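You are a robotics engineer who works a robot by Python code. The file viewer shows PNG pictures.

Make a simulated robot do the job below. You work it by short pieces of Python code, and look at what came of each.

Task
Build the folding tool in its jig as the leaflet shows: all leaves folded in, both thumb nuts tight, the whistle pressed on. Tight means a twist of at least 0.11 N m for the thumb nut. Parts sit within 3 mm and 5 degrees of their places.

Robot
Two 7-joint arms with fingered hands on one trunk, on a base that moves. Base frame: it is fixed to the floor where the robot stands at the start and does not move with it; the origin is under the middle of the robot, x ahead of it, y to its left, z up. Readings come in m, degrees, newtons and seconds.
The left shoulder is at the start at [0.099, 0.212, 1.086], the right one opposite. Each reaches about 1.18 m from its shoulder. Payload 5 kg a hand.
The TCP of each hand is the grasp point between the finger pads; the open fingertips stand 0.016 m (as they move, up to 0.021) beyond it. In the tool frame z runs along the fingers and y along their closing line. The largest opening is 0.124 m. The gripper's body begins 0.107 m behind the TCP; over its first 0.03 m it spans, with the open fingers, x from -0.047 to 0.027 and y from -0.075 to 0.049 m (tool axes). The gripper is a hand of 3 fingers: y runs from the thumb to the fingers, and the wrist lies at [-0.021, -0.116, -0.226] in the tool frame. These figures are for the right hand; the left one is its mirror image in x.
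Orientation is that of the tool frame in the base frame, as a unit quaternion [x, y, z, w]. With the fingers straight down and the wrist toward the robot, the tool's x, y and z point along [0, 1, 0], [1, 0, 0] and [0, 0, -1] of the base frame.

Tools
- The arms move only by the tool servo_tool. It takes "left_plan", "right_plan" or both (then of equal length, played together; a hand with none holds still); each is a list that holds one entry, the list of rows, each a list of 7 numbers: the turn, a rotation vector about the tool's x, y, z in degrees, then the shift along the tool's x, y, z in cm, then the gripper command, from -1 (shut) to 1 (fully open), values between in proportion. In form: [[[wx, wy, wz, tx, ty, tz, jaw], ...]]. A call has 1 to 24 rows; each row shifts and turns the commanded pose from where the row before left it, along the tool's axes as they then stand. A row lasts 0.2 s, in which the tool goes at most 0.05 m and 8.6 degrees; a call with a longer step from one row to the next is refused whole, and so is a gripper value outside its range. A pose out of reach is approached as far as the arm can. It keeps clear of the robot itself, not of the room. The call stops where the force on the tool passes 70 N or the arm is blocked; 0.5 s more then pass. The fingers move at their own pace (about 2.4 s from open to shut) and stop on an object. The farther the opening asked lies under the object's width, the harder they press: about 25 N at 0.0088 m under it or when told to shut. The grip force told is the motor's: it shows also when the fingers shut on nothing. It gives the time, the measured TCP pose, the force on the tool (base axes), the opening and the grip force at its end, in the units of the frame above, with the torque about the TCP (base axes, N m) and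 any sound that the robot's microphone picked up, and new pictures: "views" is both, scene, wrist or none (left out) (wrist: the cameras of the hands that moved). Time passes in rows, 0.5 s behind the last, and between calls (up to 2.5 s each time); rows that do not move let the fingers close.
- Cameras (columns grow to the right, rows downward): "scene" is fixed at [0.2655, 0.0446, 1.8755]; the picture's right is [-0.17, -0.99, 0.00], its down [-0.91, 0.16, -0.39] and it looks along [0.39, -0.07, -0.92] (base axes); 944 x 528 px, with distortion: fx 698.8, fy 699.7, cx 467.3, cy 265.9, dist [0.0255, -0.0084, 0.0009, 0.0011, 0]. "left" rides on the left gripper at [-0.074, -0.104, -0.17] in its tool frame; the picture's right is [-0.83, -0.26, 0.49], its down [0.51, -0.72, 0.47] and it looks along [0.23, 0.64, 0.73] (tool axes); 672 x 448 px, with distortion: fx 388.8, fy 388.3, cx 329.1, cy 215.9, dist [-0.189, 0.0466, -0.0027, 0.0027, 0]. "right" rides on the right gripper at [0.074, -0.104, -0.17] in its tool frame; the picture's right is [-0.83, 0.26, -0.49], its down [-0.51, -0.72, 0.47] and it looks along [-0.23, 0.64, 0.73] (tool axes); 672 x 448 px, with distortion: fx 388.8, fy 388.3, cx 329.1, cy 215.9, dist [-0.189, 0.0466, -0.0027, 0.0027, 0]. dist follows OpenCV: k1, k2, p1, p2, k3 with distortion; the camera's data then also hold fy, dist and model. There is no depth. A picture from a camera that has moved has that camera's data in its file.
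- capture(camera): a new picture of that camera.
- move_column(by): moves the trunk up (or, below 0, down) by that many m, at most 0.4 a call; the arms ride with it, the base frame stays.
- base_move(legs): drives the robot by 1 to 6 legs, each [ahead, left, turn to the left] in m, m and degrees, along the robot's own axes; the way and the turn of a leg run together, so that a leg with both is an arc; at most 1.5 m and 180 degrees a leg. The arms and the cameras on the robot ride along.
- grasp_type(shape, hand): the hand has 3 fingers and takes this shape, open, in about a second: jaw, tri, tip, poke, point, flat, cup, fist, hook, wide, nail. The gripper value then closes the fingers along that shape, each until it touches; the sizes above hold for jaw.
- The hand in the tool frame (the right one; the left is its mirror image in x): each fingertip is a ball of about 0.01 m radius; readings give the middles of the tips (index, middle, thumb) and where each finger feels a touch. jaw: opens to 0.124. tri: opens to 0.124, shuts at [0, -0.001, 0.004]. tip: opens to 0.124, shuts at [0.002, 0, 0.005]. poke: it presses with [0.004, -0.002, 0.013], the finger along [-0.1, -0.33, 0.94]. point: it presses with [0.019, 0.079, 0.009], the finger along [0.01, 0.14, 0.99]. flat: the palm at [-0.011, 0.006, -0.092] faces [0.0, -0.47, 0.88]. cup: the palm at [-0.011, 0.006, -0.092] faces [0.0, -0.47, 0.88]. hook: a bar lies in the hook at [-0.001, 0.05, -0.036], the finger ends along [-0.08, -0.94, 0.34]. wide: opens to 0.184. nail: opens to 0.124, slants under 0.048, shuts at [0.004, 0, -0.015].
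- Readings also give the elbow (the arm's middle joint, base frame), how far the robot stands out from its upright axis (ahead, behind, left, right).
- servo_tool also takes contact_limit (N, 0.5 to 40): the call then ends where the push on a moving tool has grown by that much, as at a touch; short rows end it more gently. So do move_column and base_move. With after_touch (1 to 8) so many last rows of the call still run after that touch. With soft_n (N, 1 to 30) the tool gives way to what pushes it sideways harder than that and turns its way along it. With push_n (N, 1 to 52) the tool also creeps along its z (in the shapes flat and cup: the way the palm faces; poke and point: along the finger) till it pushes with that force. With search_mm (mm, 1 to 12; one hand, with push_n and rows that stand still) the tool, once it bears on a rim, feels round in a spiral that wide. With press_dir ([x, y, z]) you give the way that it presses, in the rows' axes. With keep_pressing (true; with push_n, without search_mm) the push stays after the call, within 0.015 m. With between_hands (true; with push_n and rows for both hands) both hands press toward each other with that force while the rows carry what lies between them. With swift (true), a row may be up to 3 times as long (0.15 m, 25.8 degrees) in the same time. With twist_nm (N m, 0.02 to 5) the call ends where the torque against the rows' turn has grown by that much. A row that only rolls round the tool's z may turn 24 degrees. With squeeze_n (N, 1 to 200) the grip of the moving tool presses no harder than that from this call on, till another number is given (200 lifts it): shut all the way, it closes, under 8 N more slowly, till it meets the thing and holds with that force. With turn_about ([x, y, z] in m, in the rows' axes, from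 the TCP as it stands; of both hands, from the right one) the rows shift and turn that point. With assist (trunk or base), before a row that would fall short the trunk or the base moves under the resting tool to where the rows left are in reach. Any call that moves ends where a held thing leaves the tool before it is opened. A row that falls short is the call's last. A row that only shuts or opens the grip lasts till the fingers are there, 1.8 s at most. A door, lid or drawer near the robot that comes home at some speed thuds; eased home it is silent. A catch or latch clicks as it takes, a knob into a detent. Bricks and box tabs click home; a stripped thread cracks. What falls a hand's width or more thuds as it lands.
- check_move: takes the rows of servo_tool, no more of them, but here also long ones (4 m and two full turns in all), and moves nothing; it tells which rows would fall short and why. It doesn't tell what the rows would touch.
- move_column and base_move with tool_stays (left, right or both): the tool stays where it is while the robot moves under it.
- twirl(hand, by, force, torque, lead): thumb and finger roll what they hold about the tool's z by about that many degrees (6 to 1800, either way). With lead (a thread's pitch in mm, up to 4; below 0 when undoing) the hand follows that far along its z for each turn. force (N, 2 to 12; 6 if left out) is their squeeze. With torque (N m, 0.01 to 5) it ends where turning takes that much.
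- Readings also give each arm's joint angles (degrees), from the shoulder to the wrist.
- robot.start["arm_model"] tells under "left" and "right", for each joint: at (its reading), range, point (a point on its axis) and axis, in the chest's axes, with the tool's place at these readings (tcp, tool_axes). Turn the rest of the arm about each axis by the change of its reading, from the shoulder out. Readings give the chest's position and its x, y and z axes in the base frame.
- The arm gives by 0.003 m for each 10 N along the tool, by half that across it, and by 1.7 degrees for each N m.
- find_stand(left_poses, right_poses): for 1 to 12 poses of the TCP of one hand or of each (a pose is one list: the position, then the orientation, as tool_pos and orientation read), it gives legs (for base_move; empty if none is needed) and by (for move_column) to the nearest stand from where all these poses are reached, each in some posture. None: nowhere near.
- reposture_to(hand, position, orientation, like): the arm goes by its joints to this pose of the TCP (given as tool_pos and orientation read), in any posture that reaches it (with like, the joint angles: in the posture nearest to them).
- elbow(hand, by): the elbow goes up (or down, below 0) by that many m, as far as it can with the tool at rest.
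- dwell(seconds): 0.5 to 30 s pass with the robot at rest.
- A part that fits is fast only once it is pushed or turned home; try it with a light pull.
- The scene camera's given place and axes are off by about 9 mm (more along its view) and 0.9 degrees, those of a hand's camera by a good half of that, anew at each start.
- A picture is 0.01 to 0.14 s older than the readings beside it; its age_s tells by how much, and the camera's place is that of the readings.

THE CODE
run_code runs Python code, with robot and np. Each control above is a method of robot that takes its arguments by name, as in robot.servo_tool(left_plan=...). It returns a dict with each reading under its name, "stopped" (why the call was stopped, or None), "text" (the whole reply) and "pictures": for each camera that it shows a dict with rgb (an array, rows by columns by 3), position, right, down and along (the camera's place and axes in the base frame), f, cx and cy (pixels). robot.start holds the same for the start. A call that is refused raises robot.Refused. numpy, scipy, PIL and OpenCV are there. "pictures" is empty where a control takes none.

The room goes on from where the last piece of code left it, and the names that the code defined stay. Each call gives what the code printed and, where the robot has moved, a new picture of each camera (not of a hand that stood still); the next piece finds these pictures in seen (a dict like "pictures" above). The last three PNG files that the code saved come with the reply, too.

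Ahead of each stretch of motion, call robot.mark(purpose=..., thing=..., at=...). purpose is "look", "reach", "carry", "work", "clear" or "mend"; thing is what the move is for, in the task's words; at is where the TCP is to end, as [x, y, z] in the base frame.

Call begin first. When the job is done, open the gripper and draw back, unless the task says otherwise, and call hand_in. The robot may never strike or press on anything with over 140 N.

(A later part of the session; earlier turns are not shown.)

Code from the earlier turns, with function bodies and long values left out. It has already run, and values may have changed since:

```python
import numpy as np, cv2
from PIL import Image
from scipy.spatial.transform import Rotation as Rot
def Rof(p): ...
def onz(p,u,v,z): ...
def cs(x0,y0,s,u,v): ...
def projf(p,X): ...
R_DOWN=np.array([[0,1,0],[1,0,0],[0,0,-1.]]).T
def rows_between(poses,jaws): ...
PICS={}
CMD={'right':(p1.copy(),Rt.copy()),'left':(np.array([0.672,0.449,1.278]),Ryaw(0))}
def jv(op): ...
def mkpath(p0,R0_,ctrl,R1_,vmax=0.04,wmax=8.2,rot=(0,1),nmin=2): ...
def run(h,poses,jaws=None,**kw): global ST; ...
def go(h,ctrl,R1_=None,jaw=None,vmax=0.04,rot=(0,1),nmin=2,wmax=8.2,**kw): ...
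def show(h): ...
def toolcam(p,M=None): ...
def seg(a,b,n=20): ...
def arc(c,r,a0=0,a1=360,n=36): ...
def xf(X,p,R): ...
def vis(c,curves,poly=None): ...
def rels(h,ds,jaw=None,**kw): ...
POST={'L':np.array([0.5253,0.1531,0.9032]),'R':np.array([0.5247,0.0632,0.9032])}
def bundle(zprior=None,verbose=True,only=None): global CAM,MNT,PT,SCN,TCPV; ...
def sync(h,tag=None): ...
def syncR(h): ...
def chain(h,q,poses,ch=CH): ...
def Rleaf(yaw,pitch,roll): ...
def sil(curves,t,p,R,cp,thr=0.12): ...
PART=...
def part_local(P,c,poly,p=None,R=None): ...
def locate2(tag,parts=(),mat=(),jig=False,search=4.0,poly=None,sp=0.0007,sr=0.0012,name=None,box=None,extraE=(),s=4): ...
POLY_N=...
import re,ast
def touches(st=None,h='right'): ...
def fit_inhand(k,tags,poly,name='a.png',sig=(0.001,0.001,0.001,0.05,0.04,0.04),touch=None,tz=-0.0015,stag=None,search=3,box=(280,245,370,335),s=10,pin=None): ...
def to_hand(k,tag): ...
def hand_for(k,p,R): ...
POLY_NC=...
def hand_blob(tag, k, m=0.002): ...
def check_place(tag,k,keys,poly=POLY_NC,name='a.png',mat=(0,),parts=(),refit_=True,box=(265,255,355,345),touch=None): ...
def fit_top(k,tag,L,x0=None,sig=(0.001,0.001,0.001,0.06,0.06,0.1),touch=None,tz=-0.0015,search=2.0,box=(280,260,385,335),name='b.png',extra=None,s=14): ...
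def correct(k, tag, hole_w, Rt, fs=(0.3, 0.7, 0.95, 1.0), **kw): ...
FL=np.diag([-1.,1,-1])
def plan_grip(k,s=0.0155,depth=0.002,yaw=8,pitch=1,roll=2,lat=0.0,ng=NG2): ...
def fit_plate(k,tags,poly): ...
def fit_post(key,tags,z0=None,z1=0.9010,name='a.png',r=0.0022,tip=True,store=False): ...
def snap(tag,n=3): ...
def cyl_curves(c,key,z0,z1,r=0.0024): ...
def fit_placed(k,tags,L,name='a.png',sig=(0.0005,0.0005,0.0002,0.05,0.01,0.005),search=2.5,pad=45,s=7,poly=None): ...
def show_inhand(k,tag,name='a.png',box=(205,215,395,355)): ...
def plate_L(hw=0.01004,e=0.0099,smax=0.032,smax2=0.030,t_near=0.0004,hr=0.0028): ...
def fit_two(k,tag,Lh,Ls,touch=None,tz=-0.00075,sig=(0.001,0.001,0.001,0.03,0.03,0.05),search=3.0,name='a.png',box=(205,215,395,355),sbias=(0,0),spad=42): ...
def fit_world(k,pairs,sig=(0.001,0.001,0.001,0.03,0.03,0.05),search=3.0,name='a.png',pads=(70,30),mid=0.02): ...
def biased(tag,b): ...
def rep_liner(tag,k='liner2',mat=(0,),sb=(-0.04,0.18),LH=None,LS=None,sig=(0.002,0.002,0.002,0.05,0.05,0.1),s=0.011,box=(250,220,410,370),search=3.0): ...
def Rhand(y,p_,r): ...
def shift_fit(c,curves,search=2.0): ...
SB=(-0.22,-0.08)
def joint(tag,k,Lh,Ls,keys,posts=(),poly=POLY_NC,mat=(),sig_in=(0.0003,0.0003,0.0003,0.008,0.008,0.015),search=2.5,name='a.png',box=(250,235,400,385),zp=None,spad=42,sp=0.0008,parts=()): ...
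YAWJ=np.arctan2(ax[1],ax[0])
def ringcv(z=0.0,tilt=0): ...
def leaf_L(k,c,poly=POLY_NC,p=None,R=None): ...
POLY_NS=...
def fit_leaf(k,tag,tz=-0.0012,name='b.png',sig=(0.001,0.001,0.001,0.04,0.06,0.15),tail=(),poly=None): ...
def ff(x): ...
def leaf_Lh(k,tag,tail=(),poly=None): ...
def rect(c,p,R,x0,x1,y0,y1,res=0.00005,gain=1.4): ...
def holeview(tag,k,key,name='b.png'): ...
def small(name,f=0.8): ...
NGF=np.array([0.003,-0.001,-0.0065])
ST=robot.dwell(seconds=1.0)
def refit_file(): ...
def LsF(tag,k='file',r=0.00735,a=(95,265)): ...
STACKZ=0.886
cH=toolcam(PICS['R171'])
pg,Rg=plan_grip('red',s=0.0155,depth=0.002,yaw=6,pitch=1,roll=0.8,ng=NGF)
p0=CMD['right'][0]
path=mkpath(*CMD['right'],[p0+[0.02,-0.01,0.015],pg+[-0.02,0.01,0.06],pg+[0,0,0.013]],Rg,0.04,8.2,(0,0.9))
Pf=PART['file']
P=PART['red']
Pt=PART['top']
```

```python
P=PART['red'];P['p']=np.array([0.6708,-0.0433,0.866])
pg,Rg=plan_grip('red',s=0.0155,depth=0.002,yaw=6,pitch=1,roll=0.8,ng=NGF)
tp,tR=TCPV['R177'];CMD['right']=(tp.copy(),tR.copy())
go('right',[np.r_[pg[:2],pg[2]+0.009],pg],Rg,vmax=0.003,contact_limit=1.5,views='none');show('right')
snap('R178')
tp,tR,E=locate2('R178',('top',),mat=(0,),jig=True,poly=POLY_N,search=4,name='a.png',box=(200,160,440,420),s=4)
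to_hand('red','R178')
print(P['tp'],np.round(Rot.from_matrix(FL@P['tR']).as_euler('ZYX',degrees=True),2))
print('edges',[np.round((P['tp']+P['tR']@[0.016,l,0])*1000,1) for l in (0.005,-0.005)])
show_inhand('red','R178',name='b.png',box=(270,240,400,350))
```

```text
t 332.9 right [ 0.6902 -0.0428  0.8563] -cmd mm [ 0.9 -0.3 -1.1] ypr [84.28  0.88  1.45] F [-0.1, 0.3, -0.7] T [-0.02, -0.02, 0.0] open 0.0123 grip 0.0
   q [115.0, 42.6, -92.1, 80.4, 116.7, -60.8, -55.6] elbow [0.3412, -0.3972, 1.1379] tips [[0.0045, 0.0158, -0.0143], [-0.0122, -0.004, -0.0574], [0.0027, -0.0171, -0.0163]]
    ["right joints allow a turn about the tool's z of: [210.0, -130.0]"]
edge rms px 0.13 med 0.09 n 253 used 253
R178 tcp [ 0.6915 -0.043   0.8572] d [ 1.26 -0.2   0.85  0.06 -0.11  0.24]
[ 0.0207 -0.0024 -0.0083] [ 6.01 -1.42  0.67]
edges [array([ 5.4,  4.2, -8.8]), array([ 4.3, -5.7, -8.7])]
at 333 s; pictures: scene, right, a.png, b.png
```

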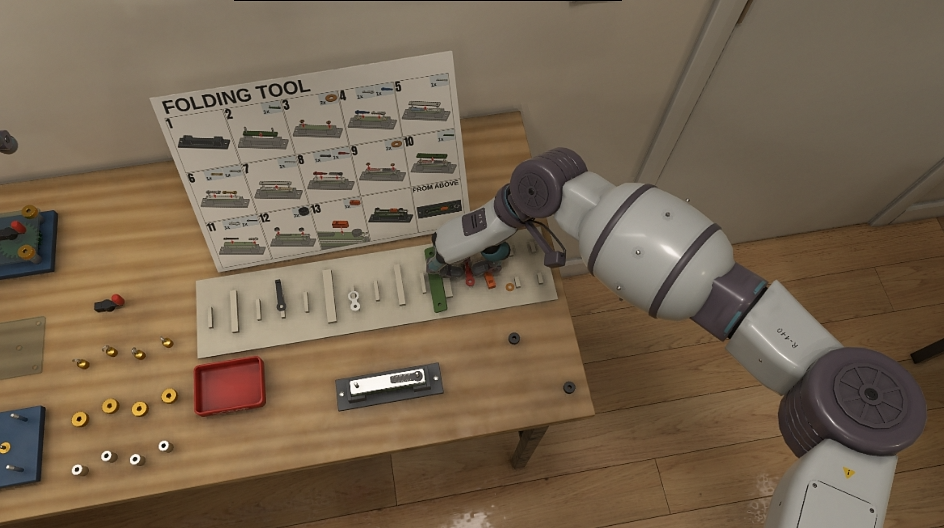

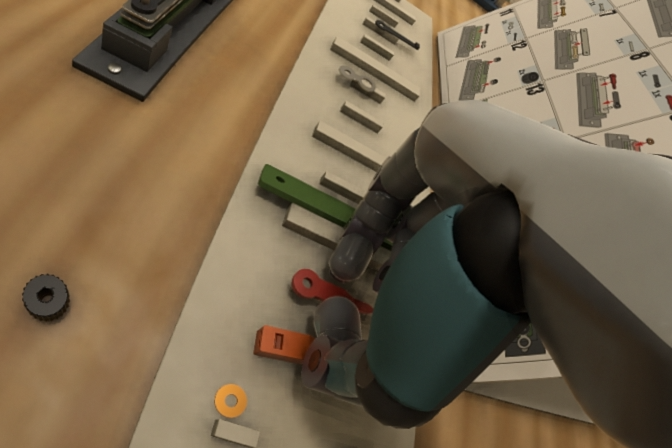

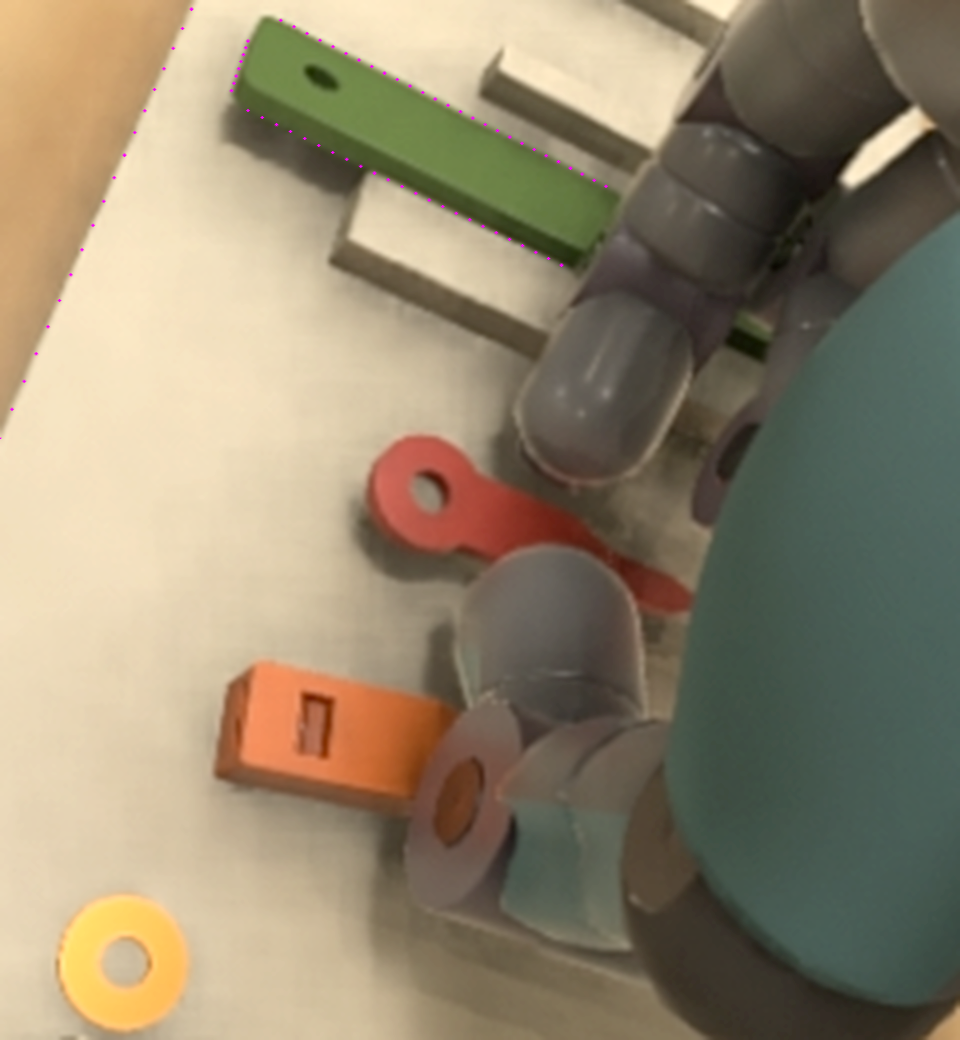

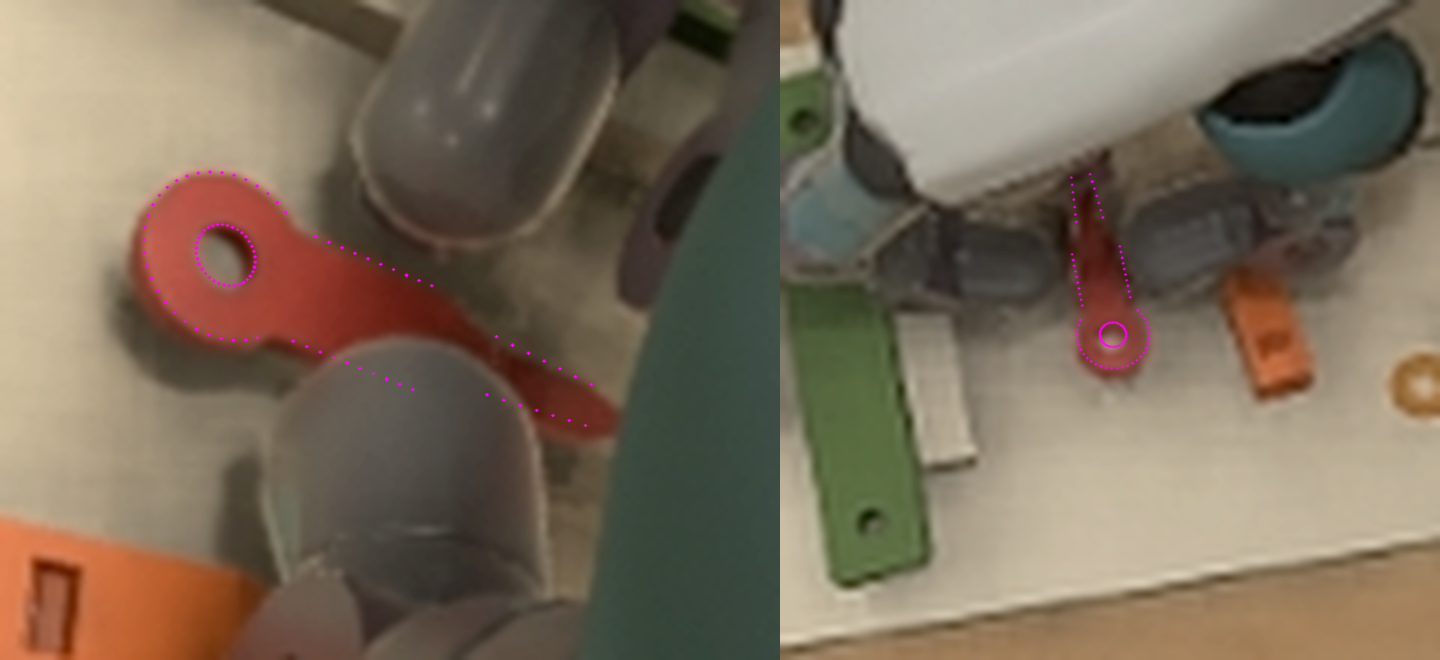

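```python
sync('right');syncR('right')
rels('right',[(-0.0012,0,0.0001),(-0.0022,0.0001,0.0002)],views='none');show('right')
snap('R179')
tp,tR,E=locate2('R179',('top',),mat=(0,),jig=True,poly=POLY_N,search=4)
to_hand('red','R179');P=PART['red']
print(P['tp'],np.round(Rot.from_matrix(FL@P['tR']).as_euler('ZYX',degrees=True),2))
e=[np.round((P['tp']+P['tR']@[0.016,l,0])*1000,1) for l in (0.005,-0.005)];print('edges',e)
if -9.2<e[0][2]<-8.1 and 0.017<P['tp'][0]<0.0198 and abs((e[0][1]+e[1][1])/2+1)<1.2:
    rels('right',[(0,0,0)],-1.0,squeeze_n=5,views='none');show('right')
    snap('R180')
    tp,tR,E=locate2('R180',('top',),mat=(0,),jig=True,poly=POLY_N,search=3)
    fit_leaf('red','R180')
```

```text
t 333.5 right [ 0.6888 -0.0427  0.8566] -cmd mm [ 0.8 -0.   0.1] ypr [84.28  0.87  1.33] F [-1.0, -0.4, -0.5] T [-0.03, 0.02, -0.02] open 0.0123 grip 0.1
   q [115.0, 42.9, -92.1, 81.0, 116.5, -60.7, -55.3] elbow [0.3386, -0.3988, 1.1391] tips [[0.0045, 0.0158, -0.0143], [-0.0122, -0.004, -0.0574], [0.0027, -0.0171, -0.0163]]
    ["right joints allow a turn about the tool's z of: [210.0, -130.0]"]
edge rms px 0.14 med 0.10 n 253 used 253
R179 tcp [ 0.6888 -0.0436  0.8572] d [-0.03 -0.87  0.63  0.06 -0.03  0.2 ]
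[ 0.0181 -0.0016 -0.0083] [ 6.05 -1.39  0.67]
edges [array([ 2.7,  5.1, -8.8]), array([ 1.7, -4.9, -8.7])]
t 334.9 right [ 0.6879 -0.0421  0.8568] -cmd mm [-0.1  0.6  0.3] ypr [84.28  0.87  1.33] F [0.6, 0.0, 0.9] T [-0.01, -0.01, 0.03] open 0.0037 grip 5.3
   q [115.0, 43.0, -92.1, 81.0, 116.5, -60.7, -55.3] elbow [0.3386, -0.3988, 1.1391] tips [[0.007, 0.0111, -0.0155], [-0.0116, -0.0051, -0.064], [0.0035, -0.0125, -0.0164]]
    ['left_mean force: [-0.09, -0.05, -0.31]', 'right_mean force: [0.27, -0.01, 0.86]', 'right_touch: [[0.0055, 0.0038, -0.0094], -, [0.0061, -0.0056, -0.0064]]', "right joints allow a turn about the tool's z of: [210.0, -130.0]"]
edge rms px 0.13 med 0.10 n 253 used 253
R180 tcp [ 0.6888 -0.0434  0.8578] d [ 0.86 -1.25  0.96  0.08 -0.03  0.23]
edge rms px 0.20 med 0.14 n 60 used 50
red hole in tool [ 0.0185 -0.0025 -0.0083] ypr [ 5.7  -4.16 13.11]
  touches in part [array([13.6,  4.9, -1. ]), array([11.9, -4.9, -1.7])]
edge rms px 0.19 med 0.10 n 60 used 50
red hole in tool [ 0.0185 -0.0025 -0.0082] ypr [ 5.6  -4.49 13.61]
  touches in part [array([13.6,  4.8, -1.1]), array([11.9, -4.9, -1.7])]
at 335 s; pictures: scene, right, b.png
```

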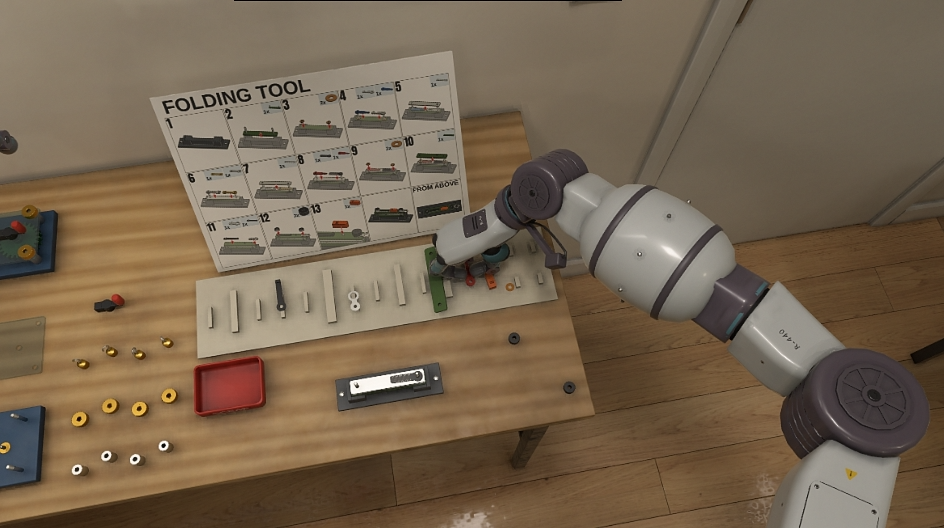

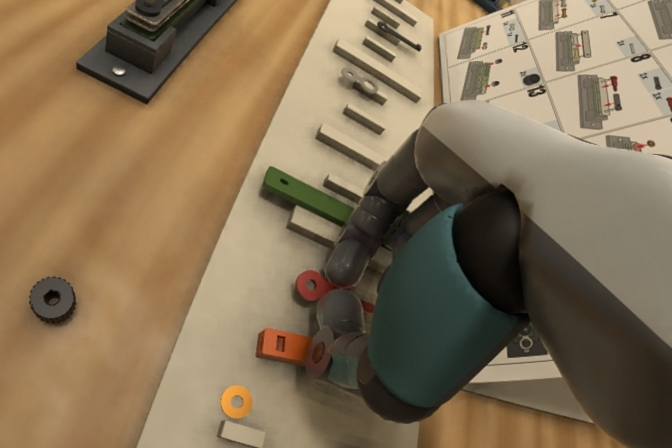

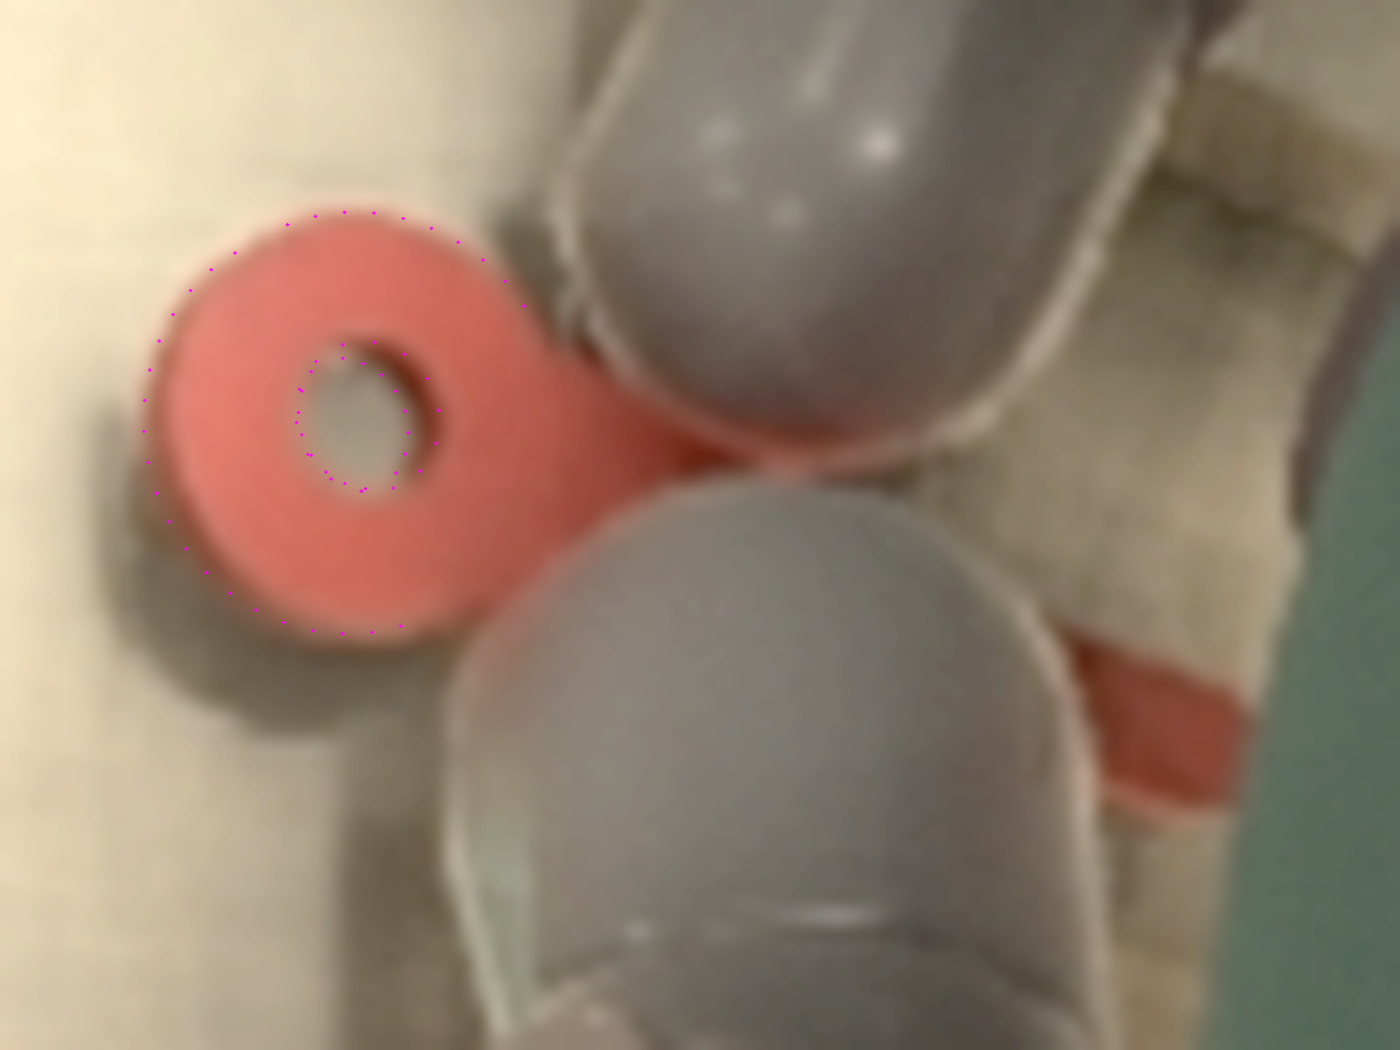

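```python
pp,Rp=hand_for('red',np.r_[POST['L'][:2],STACKZ+0.003],Rleaf(YAWJ-np.pi,0,0))
robot.mark(purpose='carry',thing='awl leaf',at=[float(v) for v in pp])
sync('right');syncR('right')
rels('right',[(0,0,0.002),(0,0,0.005),(0,0,0.009)],views='none');show('right')
snap('R181')
tp,tR,E=locate2('R181',('top',),mat=(0,),jig=True,poly=POLY_N,search=3)
P=PART['red'];P['t']=0.0027
fit_leaf('red','R181')
show_inhand('red','R181',box=(270,240,400,350))
```

```text
t 335.9 right [ 0.6887 -0.0426  0.8646] -cmd mm [ 0.8 -0.5 -1.2] ypr [84.4   1.1   1.32] F [1.0, -0.3, -0.1] T [0.03, 0.0, 0.04] open 0.0033 grip 4.9
   q [115.4, 43.1, -91.8, 81.2, 116.5, -61.2, -54.9] elbow [0.3377, -0.4003, 1.1424] tips [[0.0057, 0.0111, -0.0143], [-0.012, -0.0041, -0.0686], [0.0033, -0.0126, -0.0162]]
    ['right_touch: [[0.0059, 0.0043, -0.01], -, [0.0043, -0.0058, -0.0057]]', "right joints allow a turn about the tool's z of: [210.0, -130.0]"]
edge rms px 0.14 med 0.10 n 254 used 254
R181 tcp [ 0.6885 -0.0436  0.8655] d [-0.15 -1.04  0.92  0.11 -0.03  0.13]
edge rms px 0.31 med 0.16 n 60 used 55
red hole in tool [ 0.0186 -0.0023 -0.0079] ypr [ 5.17 -5.49 15.09]
  touches in part [array([13.4,  5.4, -0.6]), array([13.7, -5.5, -2.2])]
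edge rms px 0.31 med 0.19 n 60 used 54
red hole in tool [ 0.0186 -0.0022 -0.0077] ypr [ 4.85 -5.85 15.15]
  touches in part [array([13.3,  5.4, -0.5]), array([13.6, -5.5, -2.1])]
at 336 s; pictures: scene, right, b.png, a.png
```

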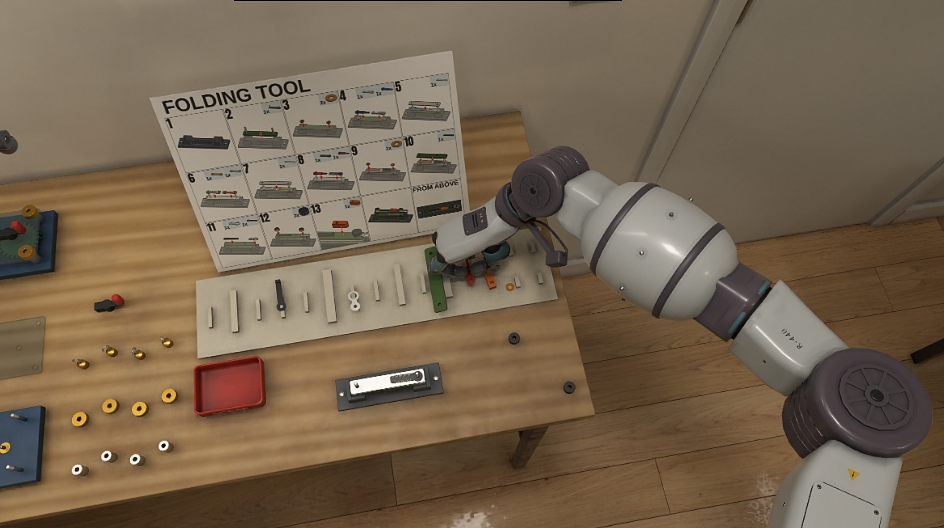

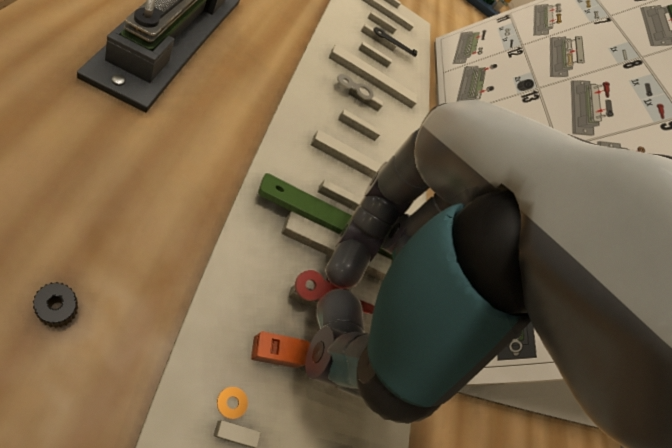

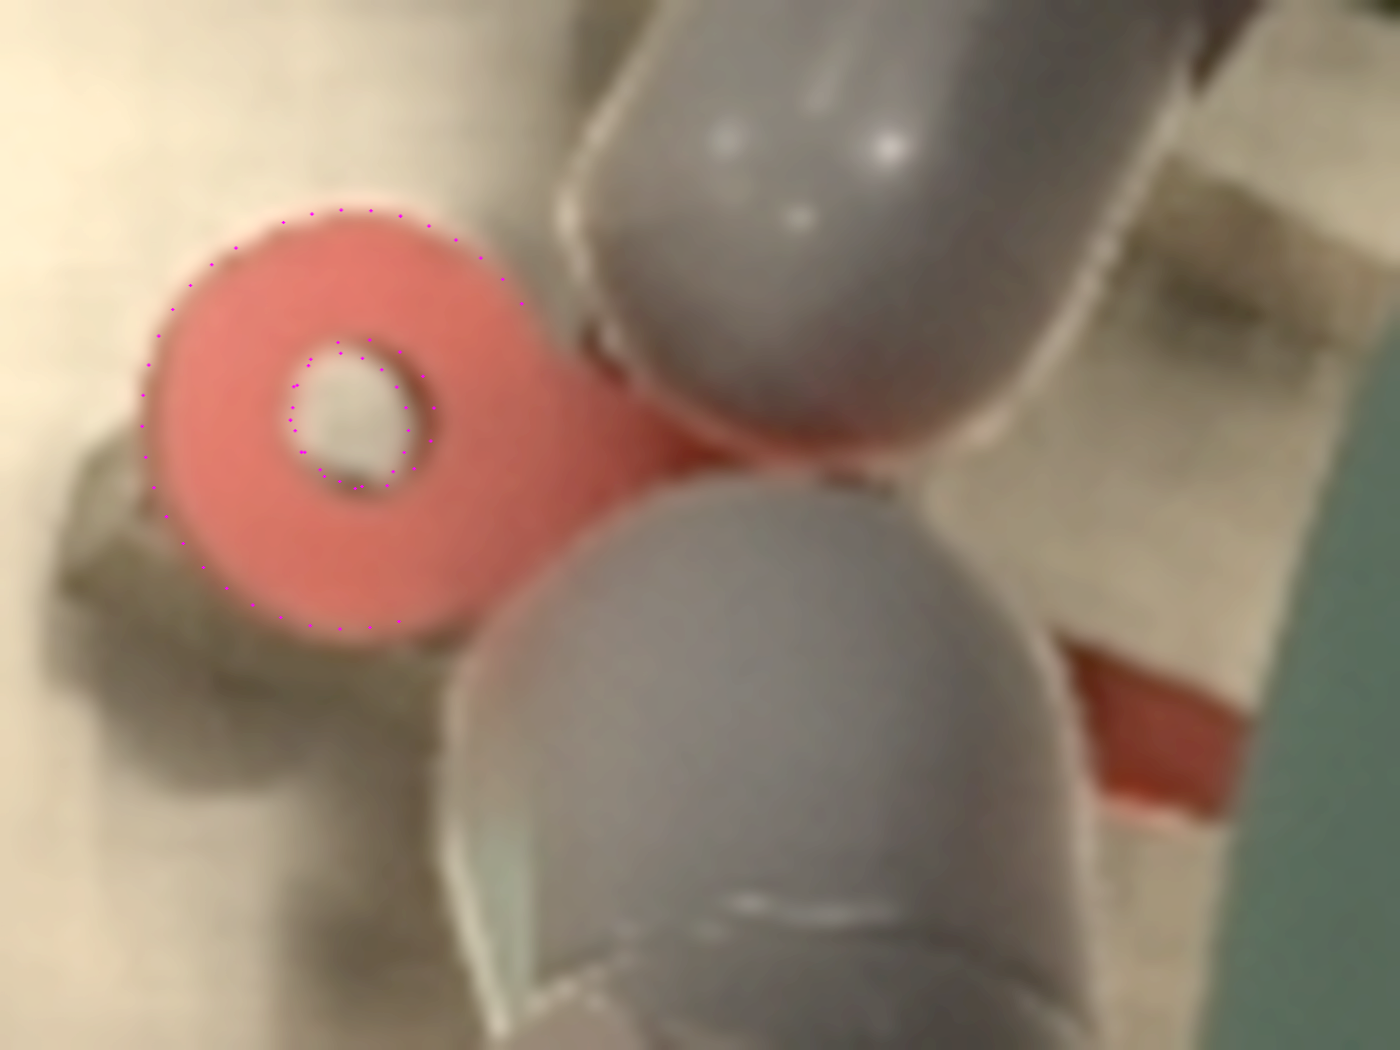

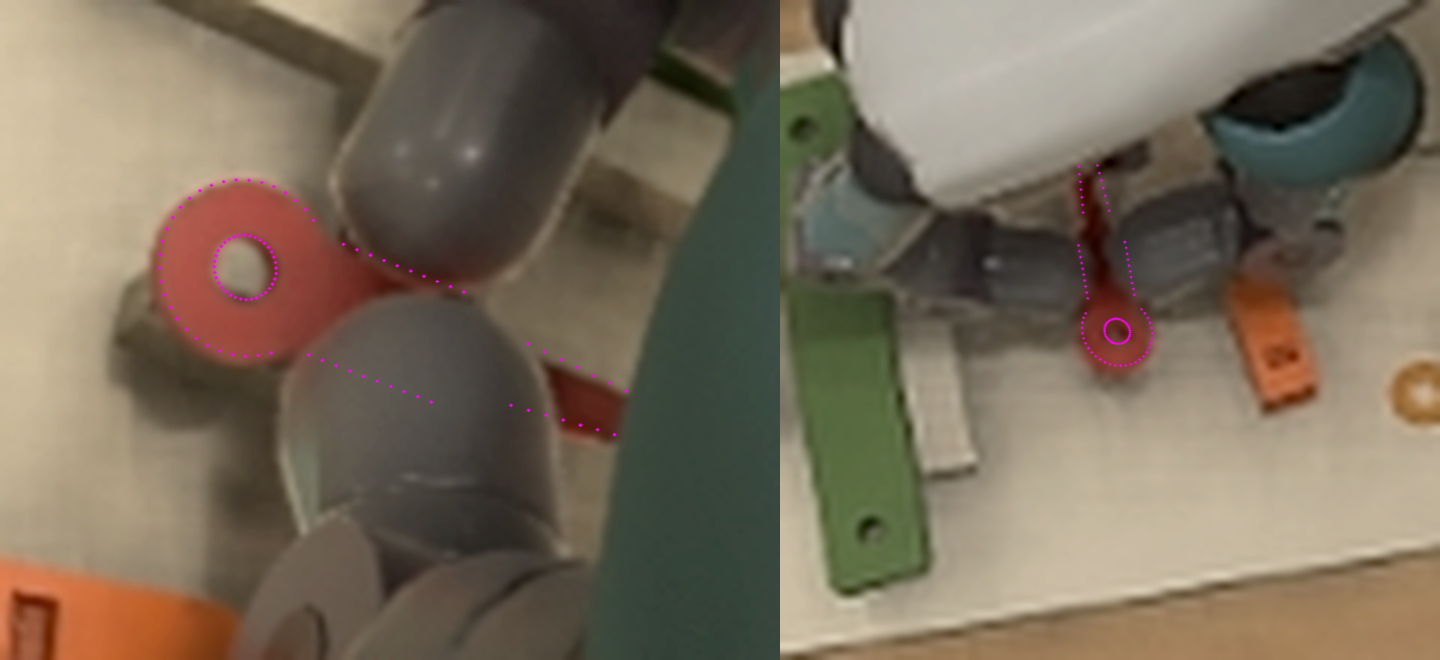

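```python
P=PART['red'];pw,Rw=np.array([0.6708,-0.0433,0.866]),Rleaf(np.radians(0.4),0,0)
Image.fromarray(np.vstack([rect(CAM['R178'],pw,Rw,-0.012,0.045,-0.01,0.01,res=0.00005,gain=1.6),rect(CAM['R181'],TCPV['R181'][0]+TCPV['R181'][1]@P['tp'],TCPV['R181'][1]@P['tR'],-0.012,0.045,-0.01,0.01,res=0.00005,gain=1.6)])).save('b.png')
cv=[xf(X,pw,Rw) for X in sil([arc([0,0,0],0.0074,70,290,24)],P['t'],pw,Rw,CAM['SR178']['position'])]
for t in ('SR178','SR179','SR177'): print(shift_fit(CAM[t],cv)[0])
```

```text
edge rms px 0.14 med 0.06 n 23 used 23
[-0.0157  1.042 ]
edge rms px 0.14 med 0.07 n 23 used 23
[-0.0522  1.0324]
edge rms px 0.14 med 0.07 n 23 used 23
[-0.0765  1.0363]
at 336 s; pictures: b.png
```

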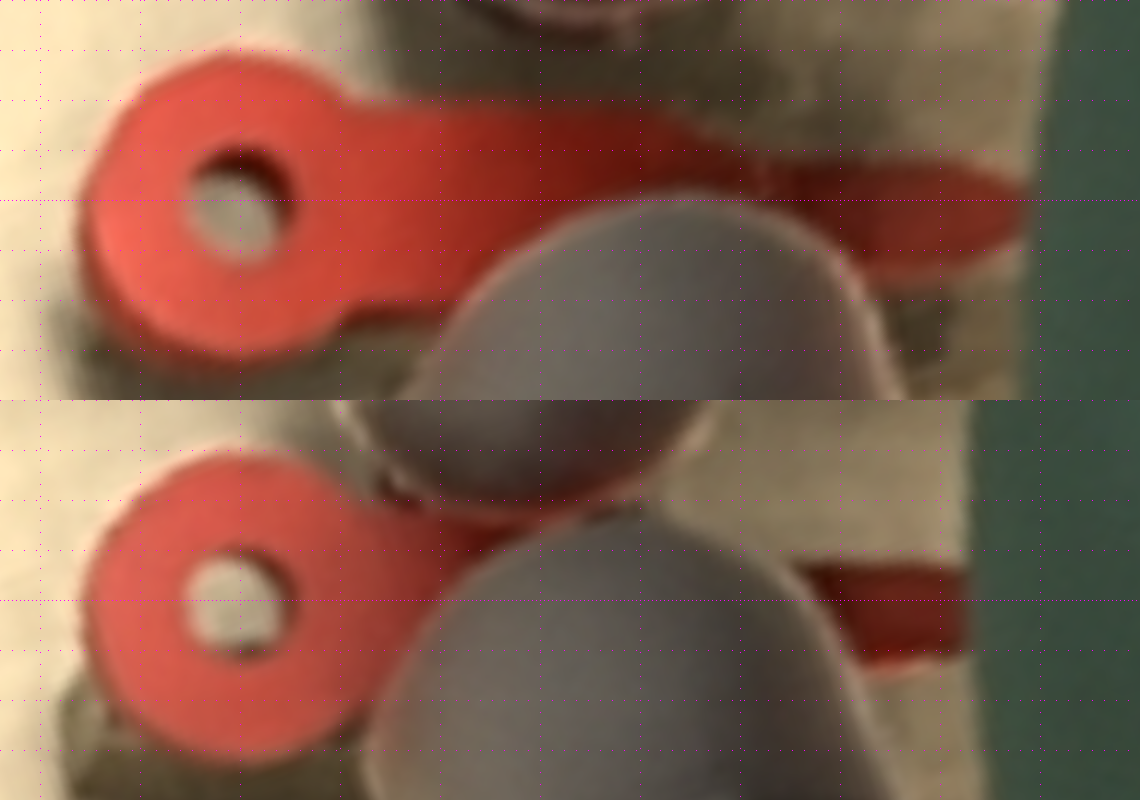

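```python
P=PART['red'];P['t']=0.0025
P['out']=[arc([0,0,0],0.00745,54,306,30),seg([0.0075,-0.005,0],[0.019,-0.005,0],10),seg([0.019,0.005,0],[0.0075,0.005,0],10)]
tailR=[seg([0.035,0.0019,0],[0.0285,0.0019,0],7)]
cS=CAM['SR181'];T=touches()
for i in range(2):
    Lh=leaf_Lh('red','R181',tail=tailR)
    tp,tR=TCPV['R181'];Ls=sil([arc([0,0,0],0.0074,70,290,24)],P['t'],tp+tR@P['tp'],tR@P['tR'],cS['position'])
    fit_two('red','R181',Lh,Ls,touch=[T[0],T[2]],tz=-0.0012,sig=(0.001,0.001,0.001,0.04,0.04,0.1),search=2,box=(270,240,400,350),spad=22,sbias=(-0.05,1.04))
ph,Rh=hand_for('red',np.r_[POST['L'][:2]+[0.0008,-0.0005],0.9024+0.0025+0.006],Rleaf(YAWJ-np.pi,0,0))
print(ph,np.round(Rot.from_matrix(Rh@R_DOWN.T).as_euler('ZYX',degrees=True),2))
sync('right');syncR('right');p0=CMD['right'][0]
path=mkpath(*CMD['right'],[p0+[0,0,0.06],ph+[0.02,-0.03,0.05],ph],Rh,0.028,7,(0.08,0.92))
q=chain('right',ST['right_joint angles'],path[2::3]+[path[-1],(ph-[0,0,0.023],Rh)])
print(robot.check_move(right_plan=[rows_between(path,[-1]*(len(path)-1))])['text'][-300:])
```

```text
edge rms px 0.28 med 0.13 n 91 used 83
red hole in tool [ 0.0185 -0.0022 -0.0077] ypr [ 5.   -5.74 14.91]
  touches in part [array([13.3,  5.4, -0.4]), array([13.6, -5.5, -2. ])]
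edge rms px 0.28 med 0.14 n 91 used 83
red hole in tool [ 0.0185 -0.0022 -0.0076] ypr [ 5.   -5.75 15.01]
  touches in part [array([13.3,  5.4, -0.4]), array([13.6, -5.6, -1.9])]
[0.5247 0.1345 0.9016] [-5.23 15.45  4.39]
[ 0.688 -0.042  0.871] e 0.0000 m 49.7 [111.  43. -83.  81. 111. -65. -52.] elbow [ 0.334 -0.4    1.117]
[ 0.673 -0.026  0.897] e 0.0000 m 52.8 [111.  45. -81.  89. 102. -62. -29.] elbow [ 0.323 -0.413  1.122]
[0.633 0.015 0.919] e 0.0000 m 43.1 [113.  46. -82. 101.  87. -62.   6.] elbow [ 0.319 -0.42   1.134]
[0.588 0.062 0.928] e 0.0000 m 33.6 [114.  44. -83. 110.  73. -68.  41.] elbow [ 0.333 -0.405  1.141]
[0.547 0.107 0.922] e 0.0000 m 28.1 [117.  38. -88. 116.  67. -78.  72.] elbow [ 0.361 -0.369  1.157]
[0.527 0.131 0.907] e 0.0000 m 27.3 [121.  34. -94. 117.  67. -82.  92.] elbow [ 0.382 -0.336  1.181]
[0.525 0.134 0.902] e 0.0000 m 27.2 [122.  33. -96. 117.  67. -81.  93.] elbow [ 0.385 -0.332  1.187]
[0.525 0.134 0.879] e 0.0000 m 27.5 [121.  33. -97. 117.  65. -80.  94.] elbow [ 0.385 -0.331  1.174]
every row is in reach
right fingertips at the last pose, as now bent (base frame): [[0.539, 0.138, 0.914], [0.536, 0.116, 0.968], [0.516, 0.137, 0.921]]
at 336 s; pictures: scene, a.png
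```

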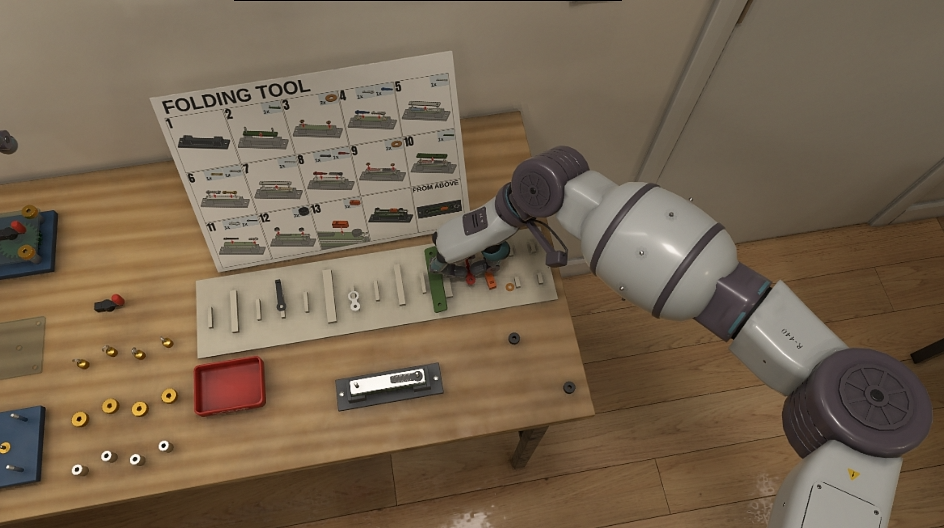

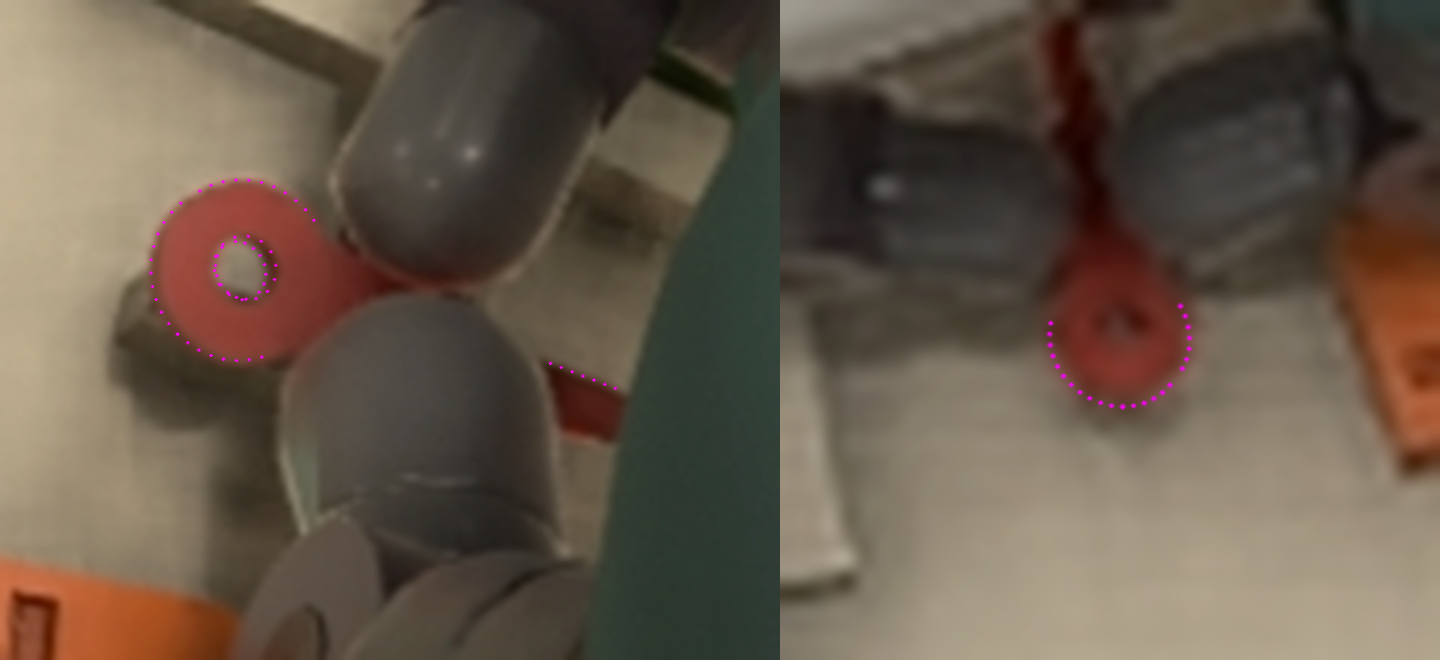

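```python
run('right',path,views='none');show('right')
snap('R182');print(touches())
P=PART['red']
LhR=leaf_Lh('red','R182',tail=tailR)
d=joint('R182','red',LhR,None,'L',mat=(0,),parts=(),box=(230,235,380,385),spad=25);small('a.png')
x=fit_post('L',['R182'],z0=0.888,z1=0.893,tip=False,name='b.png')
```

```text
!! stopped in row 13 (right hand): the held thing left the tool; the commanded pose is now the measured one []
t 338.8 right [0.5806 0.0689 0.9275] -cmd mm [ 55.9 -65.6  25.9] ypr [27.13  9.45  6.21] F [-0.1, -0.4, 0.1] T [0.03, 0.0, -0.03] open 0.0 grip 4.6
   q [134.5, 41.8, -107.8, 112.0, 78.8, -54.6, 50.4] elbow [0.3388, -0.3925, 1.2559] tips [[0.0055, 0.0095, -0.014], [-0.012, -0.0042, -0.0572], [0.0028, -0.0097, -0.0163]]
    ["right joints allow a turn about the tool's z of: [160.0, -200.0]", 'stopped in row 13 (right hand): the held thing left the tool; the commanded pose is now the measured one']
[None, None, None]
edge rms px 0.27 med 0.23 n 287 used 284
R182 tcp [0.5808 0.069  0.9287] d [ 0.15  0.12  1.22  0.1  -0.22  0.05]
edge rms px 0.23 med 0.22 n 354 used 299
tcp [0.5807 0.069  0.9287] -read [0.05 0.11 1.23] in hand [ 0.0186 -0.0021 -0.0077] [ 4.77 -5.61 15.12]
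part [0.5722 0.0845 0.9386] [-58.21   1.29   6.55]
L post - hole bottom mm [-46.47  68.11 -33.7 ]
edge rms px 0.07 med 0.04 n 28 used 28
L shift mm [-0.2  -0.06  2.56  0.  ]
at 339 s; pictures: scene, right, a.png, b.png
```

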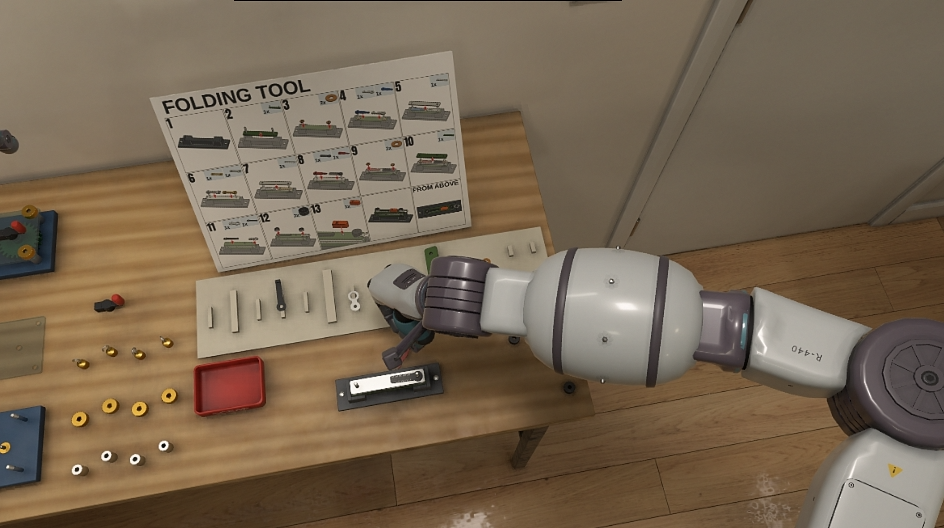

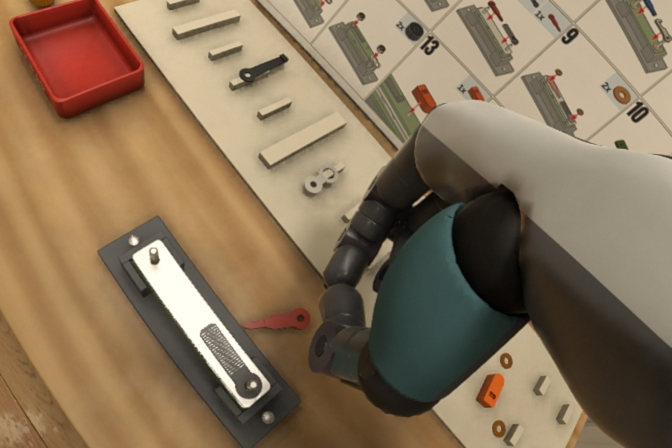

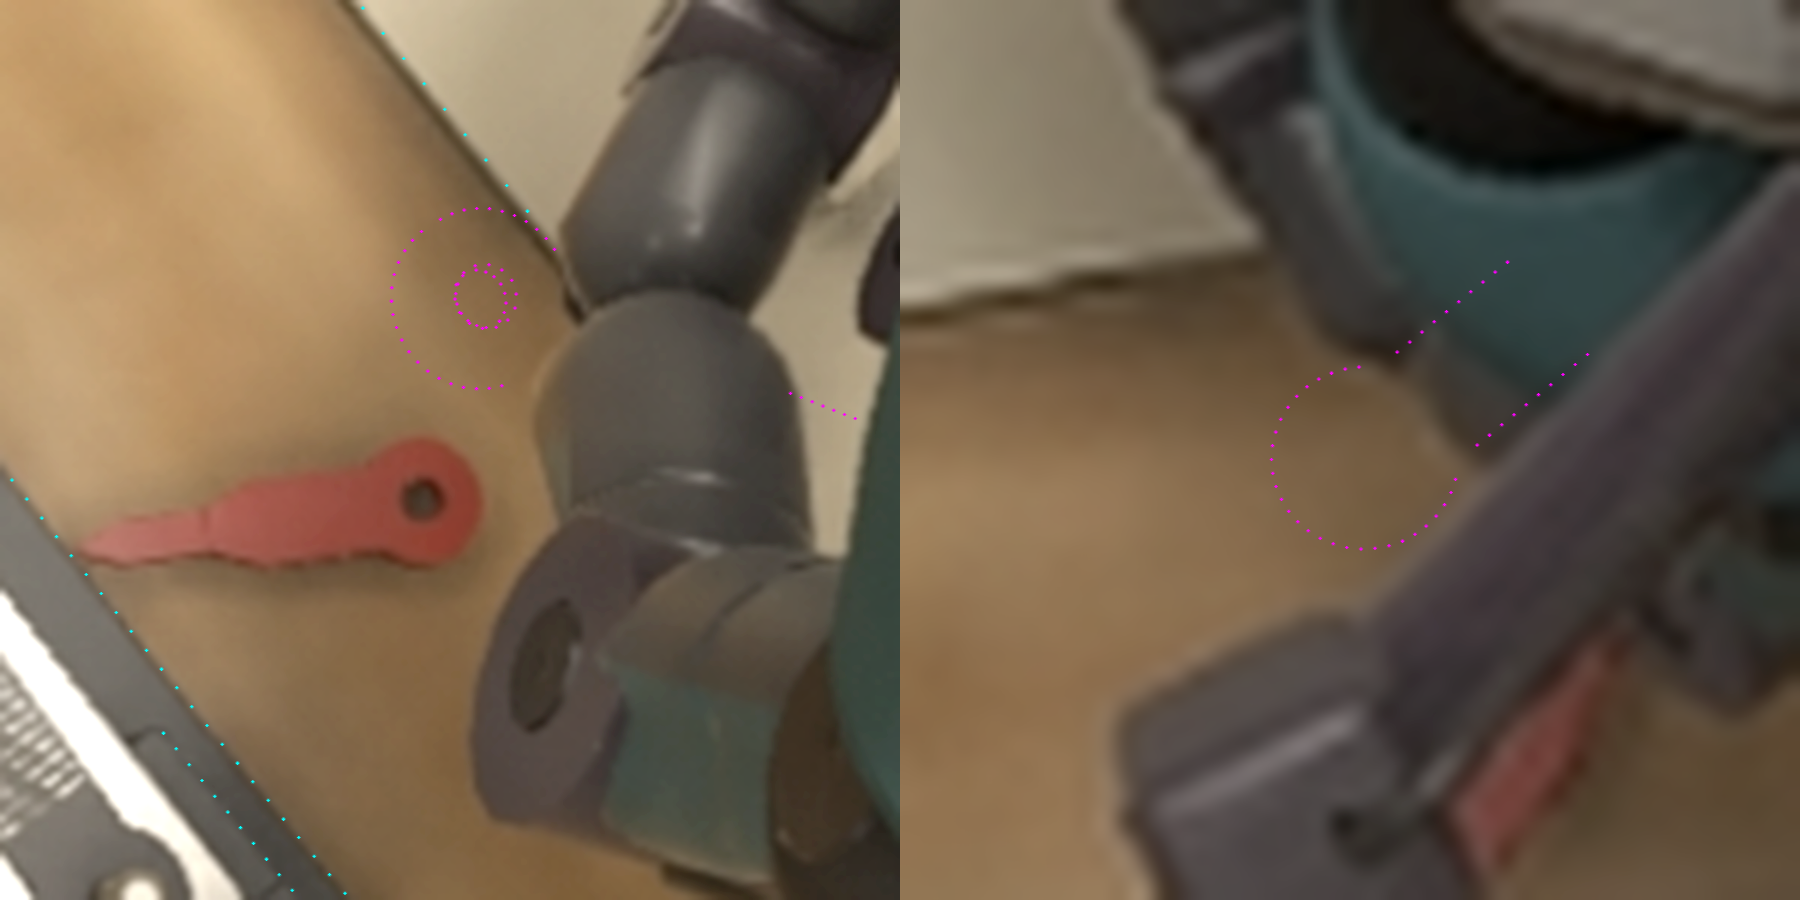

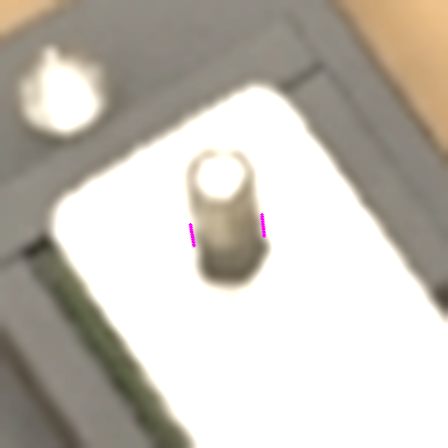

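```python
tp,tR,E=locate2('R182',(),mat=(0,),jig=True,poly=POLY_NC,search=4)
c=CAM['R182']
a=onz(c,*cs(230,235,6,422,497),0.8525);b=onz(c,*cs(230,235,6,82,553),0.8525);print(a,b,np.linalg.norm(a-b),np.degrees(np.arctan2(*(b-a)[1::-1])))
P=PART['red'];P['p']=a;P['R']=Rleaf(np.arctan2(*(b-a)[1::-1]),0,0)
pw,Rw=np.array([0.6708,-0.0433,0.866]),Rleaf(np.radians(0.4),0,0)
ims=[rect(c,P['p'],P['R'],-0.012,0.045,-0.01,0.01,res=0.00006,gain=1.4),rect(CAM['R178'],pw,Rw,-0.012,0.045,-0.01,0.01,res=0.00006,gain=1.6)]
# older hand views that saw the whole awl
cand=[]
for t,cc in CAM.items():
    if t[0]=='R' and int(re.sub(r'\D','',t) or 0)<178:
        X=xf(np.array([[0,0,0],[0.02,0,0],[0.04,0,0.]]),pw,Rw);uv=projf(cc,X)
        if ((X-cc['position'])@Rof(cc))[:,2].min()>0.05 and (uv>3).all() and (uv[:,0]<669).all() and (uv[:,1]<445).all() and vis(cc,[X],POLY_N)[0].all(): cand.append((round(float(np.linalg.norm(X[1]-cc['position'])),3),t))
print(sorted(cand)[:14])
for d_,t in sorted(cand)[:6]: ims.append(rect(CAM[t],pw,Rw,-0.012,0.045,-0.01,0.01,res=0.00006,gain=1.4))
while len(ims)%2: ims.append(ims[-1]*0)
Image.fromarray(np.vstack([np.hstack(ims[i:i+2]) for i in range(0,len(ims),2)])).save('a.png')
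```

```text
edge rms px 0.27 med 0.23 n 289 used 286
R182 tcp [0.5807 0.069  0.9288] d [ 0.15  0.11  1.31  0.09 -0.22  0.05]
[0.5873 0.0702 0.8525] [0.5514 0.09   0.8525] 0.04096917358684864 151.0757764425967
[(0.184, 'R18'), (0.186, 'R17'), (0.191, 'R21'), (0.196, 'R19'), (0.2, 'R20'), (0.208, 'R16'), (0.208, 'R25'), (0.269, 'R27'), (0.28, 'R26'), (0.281, 'R28'), (0.55, 'R2')]
at 339 s; pictures: a.png
```

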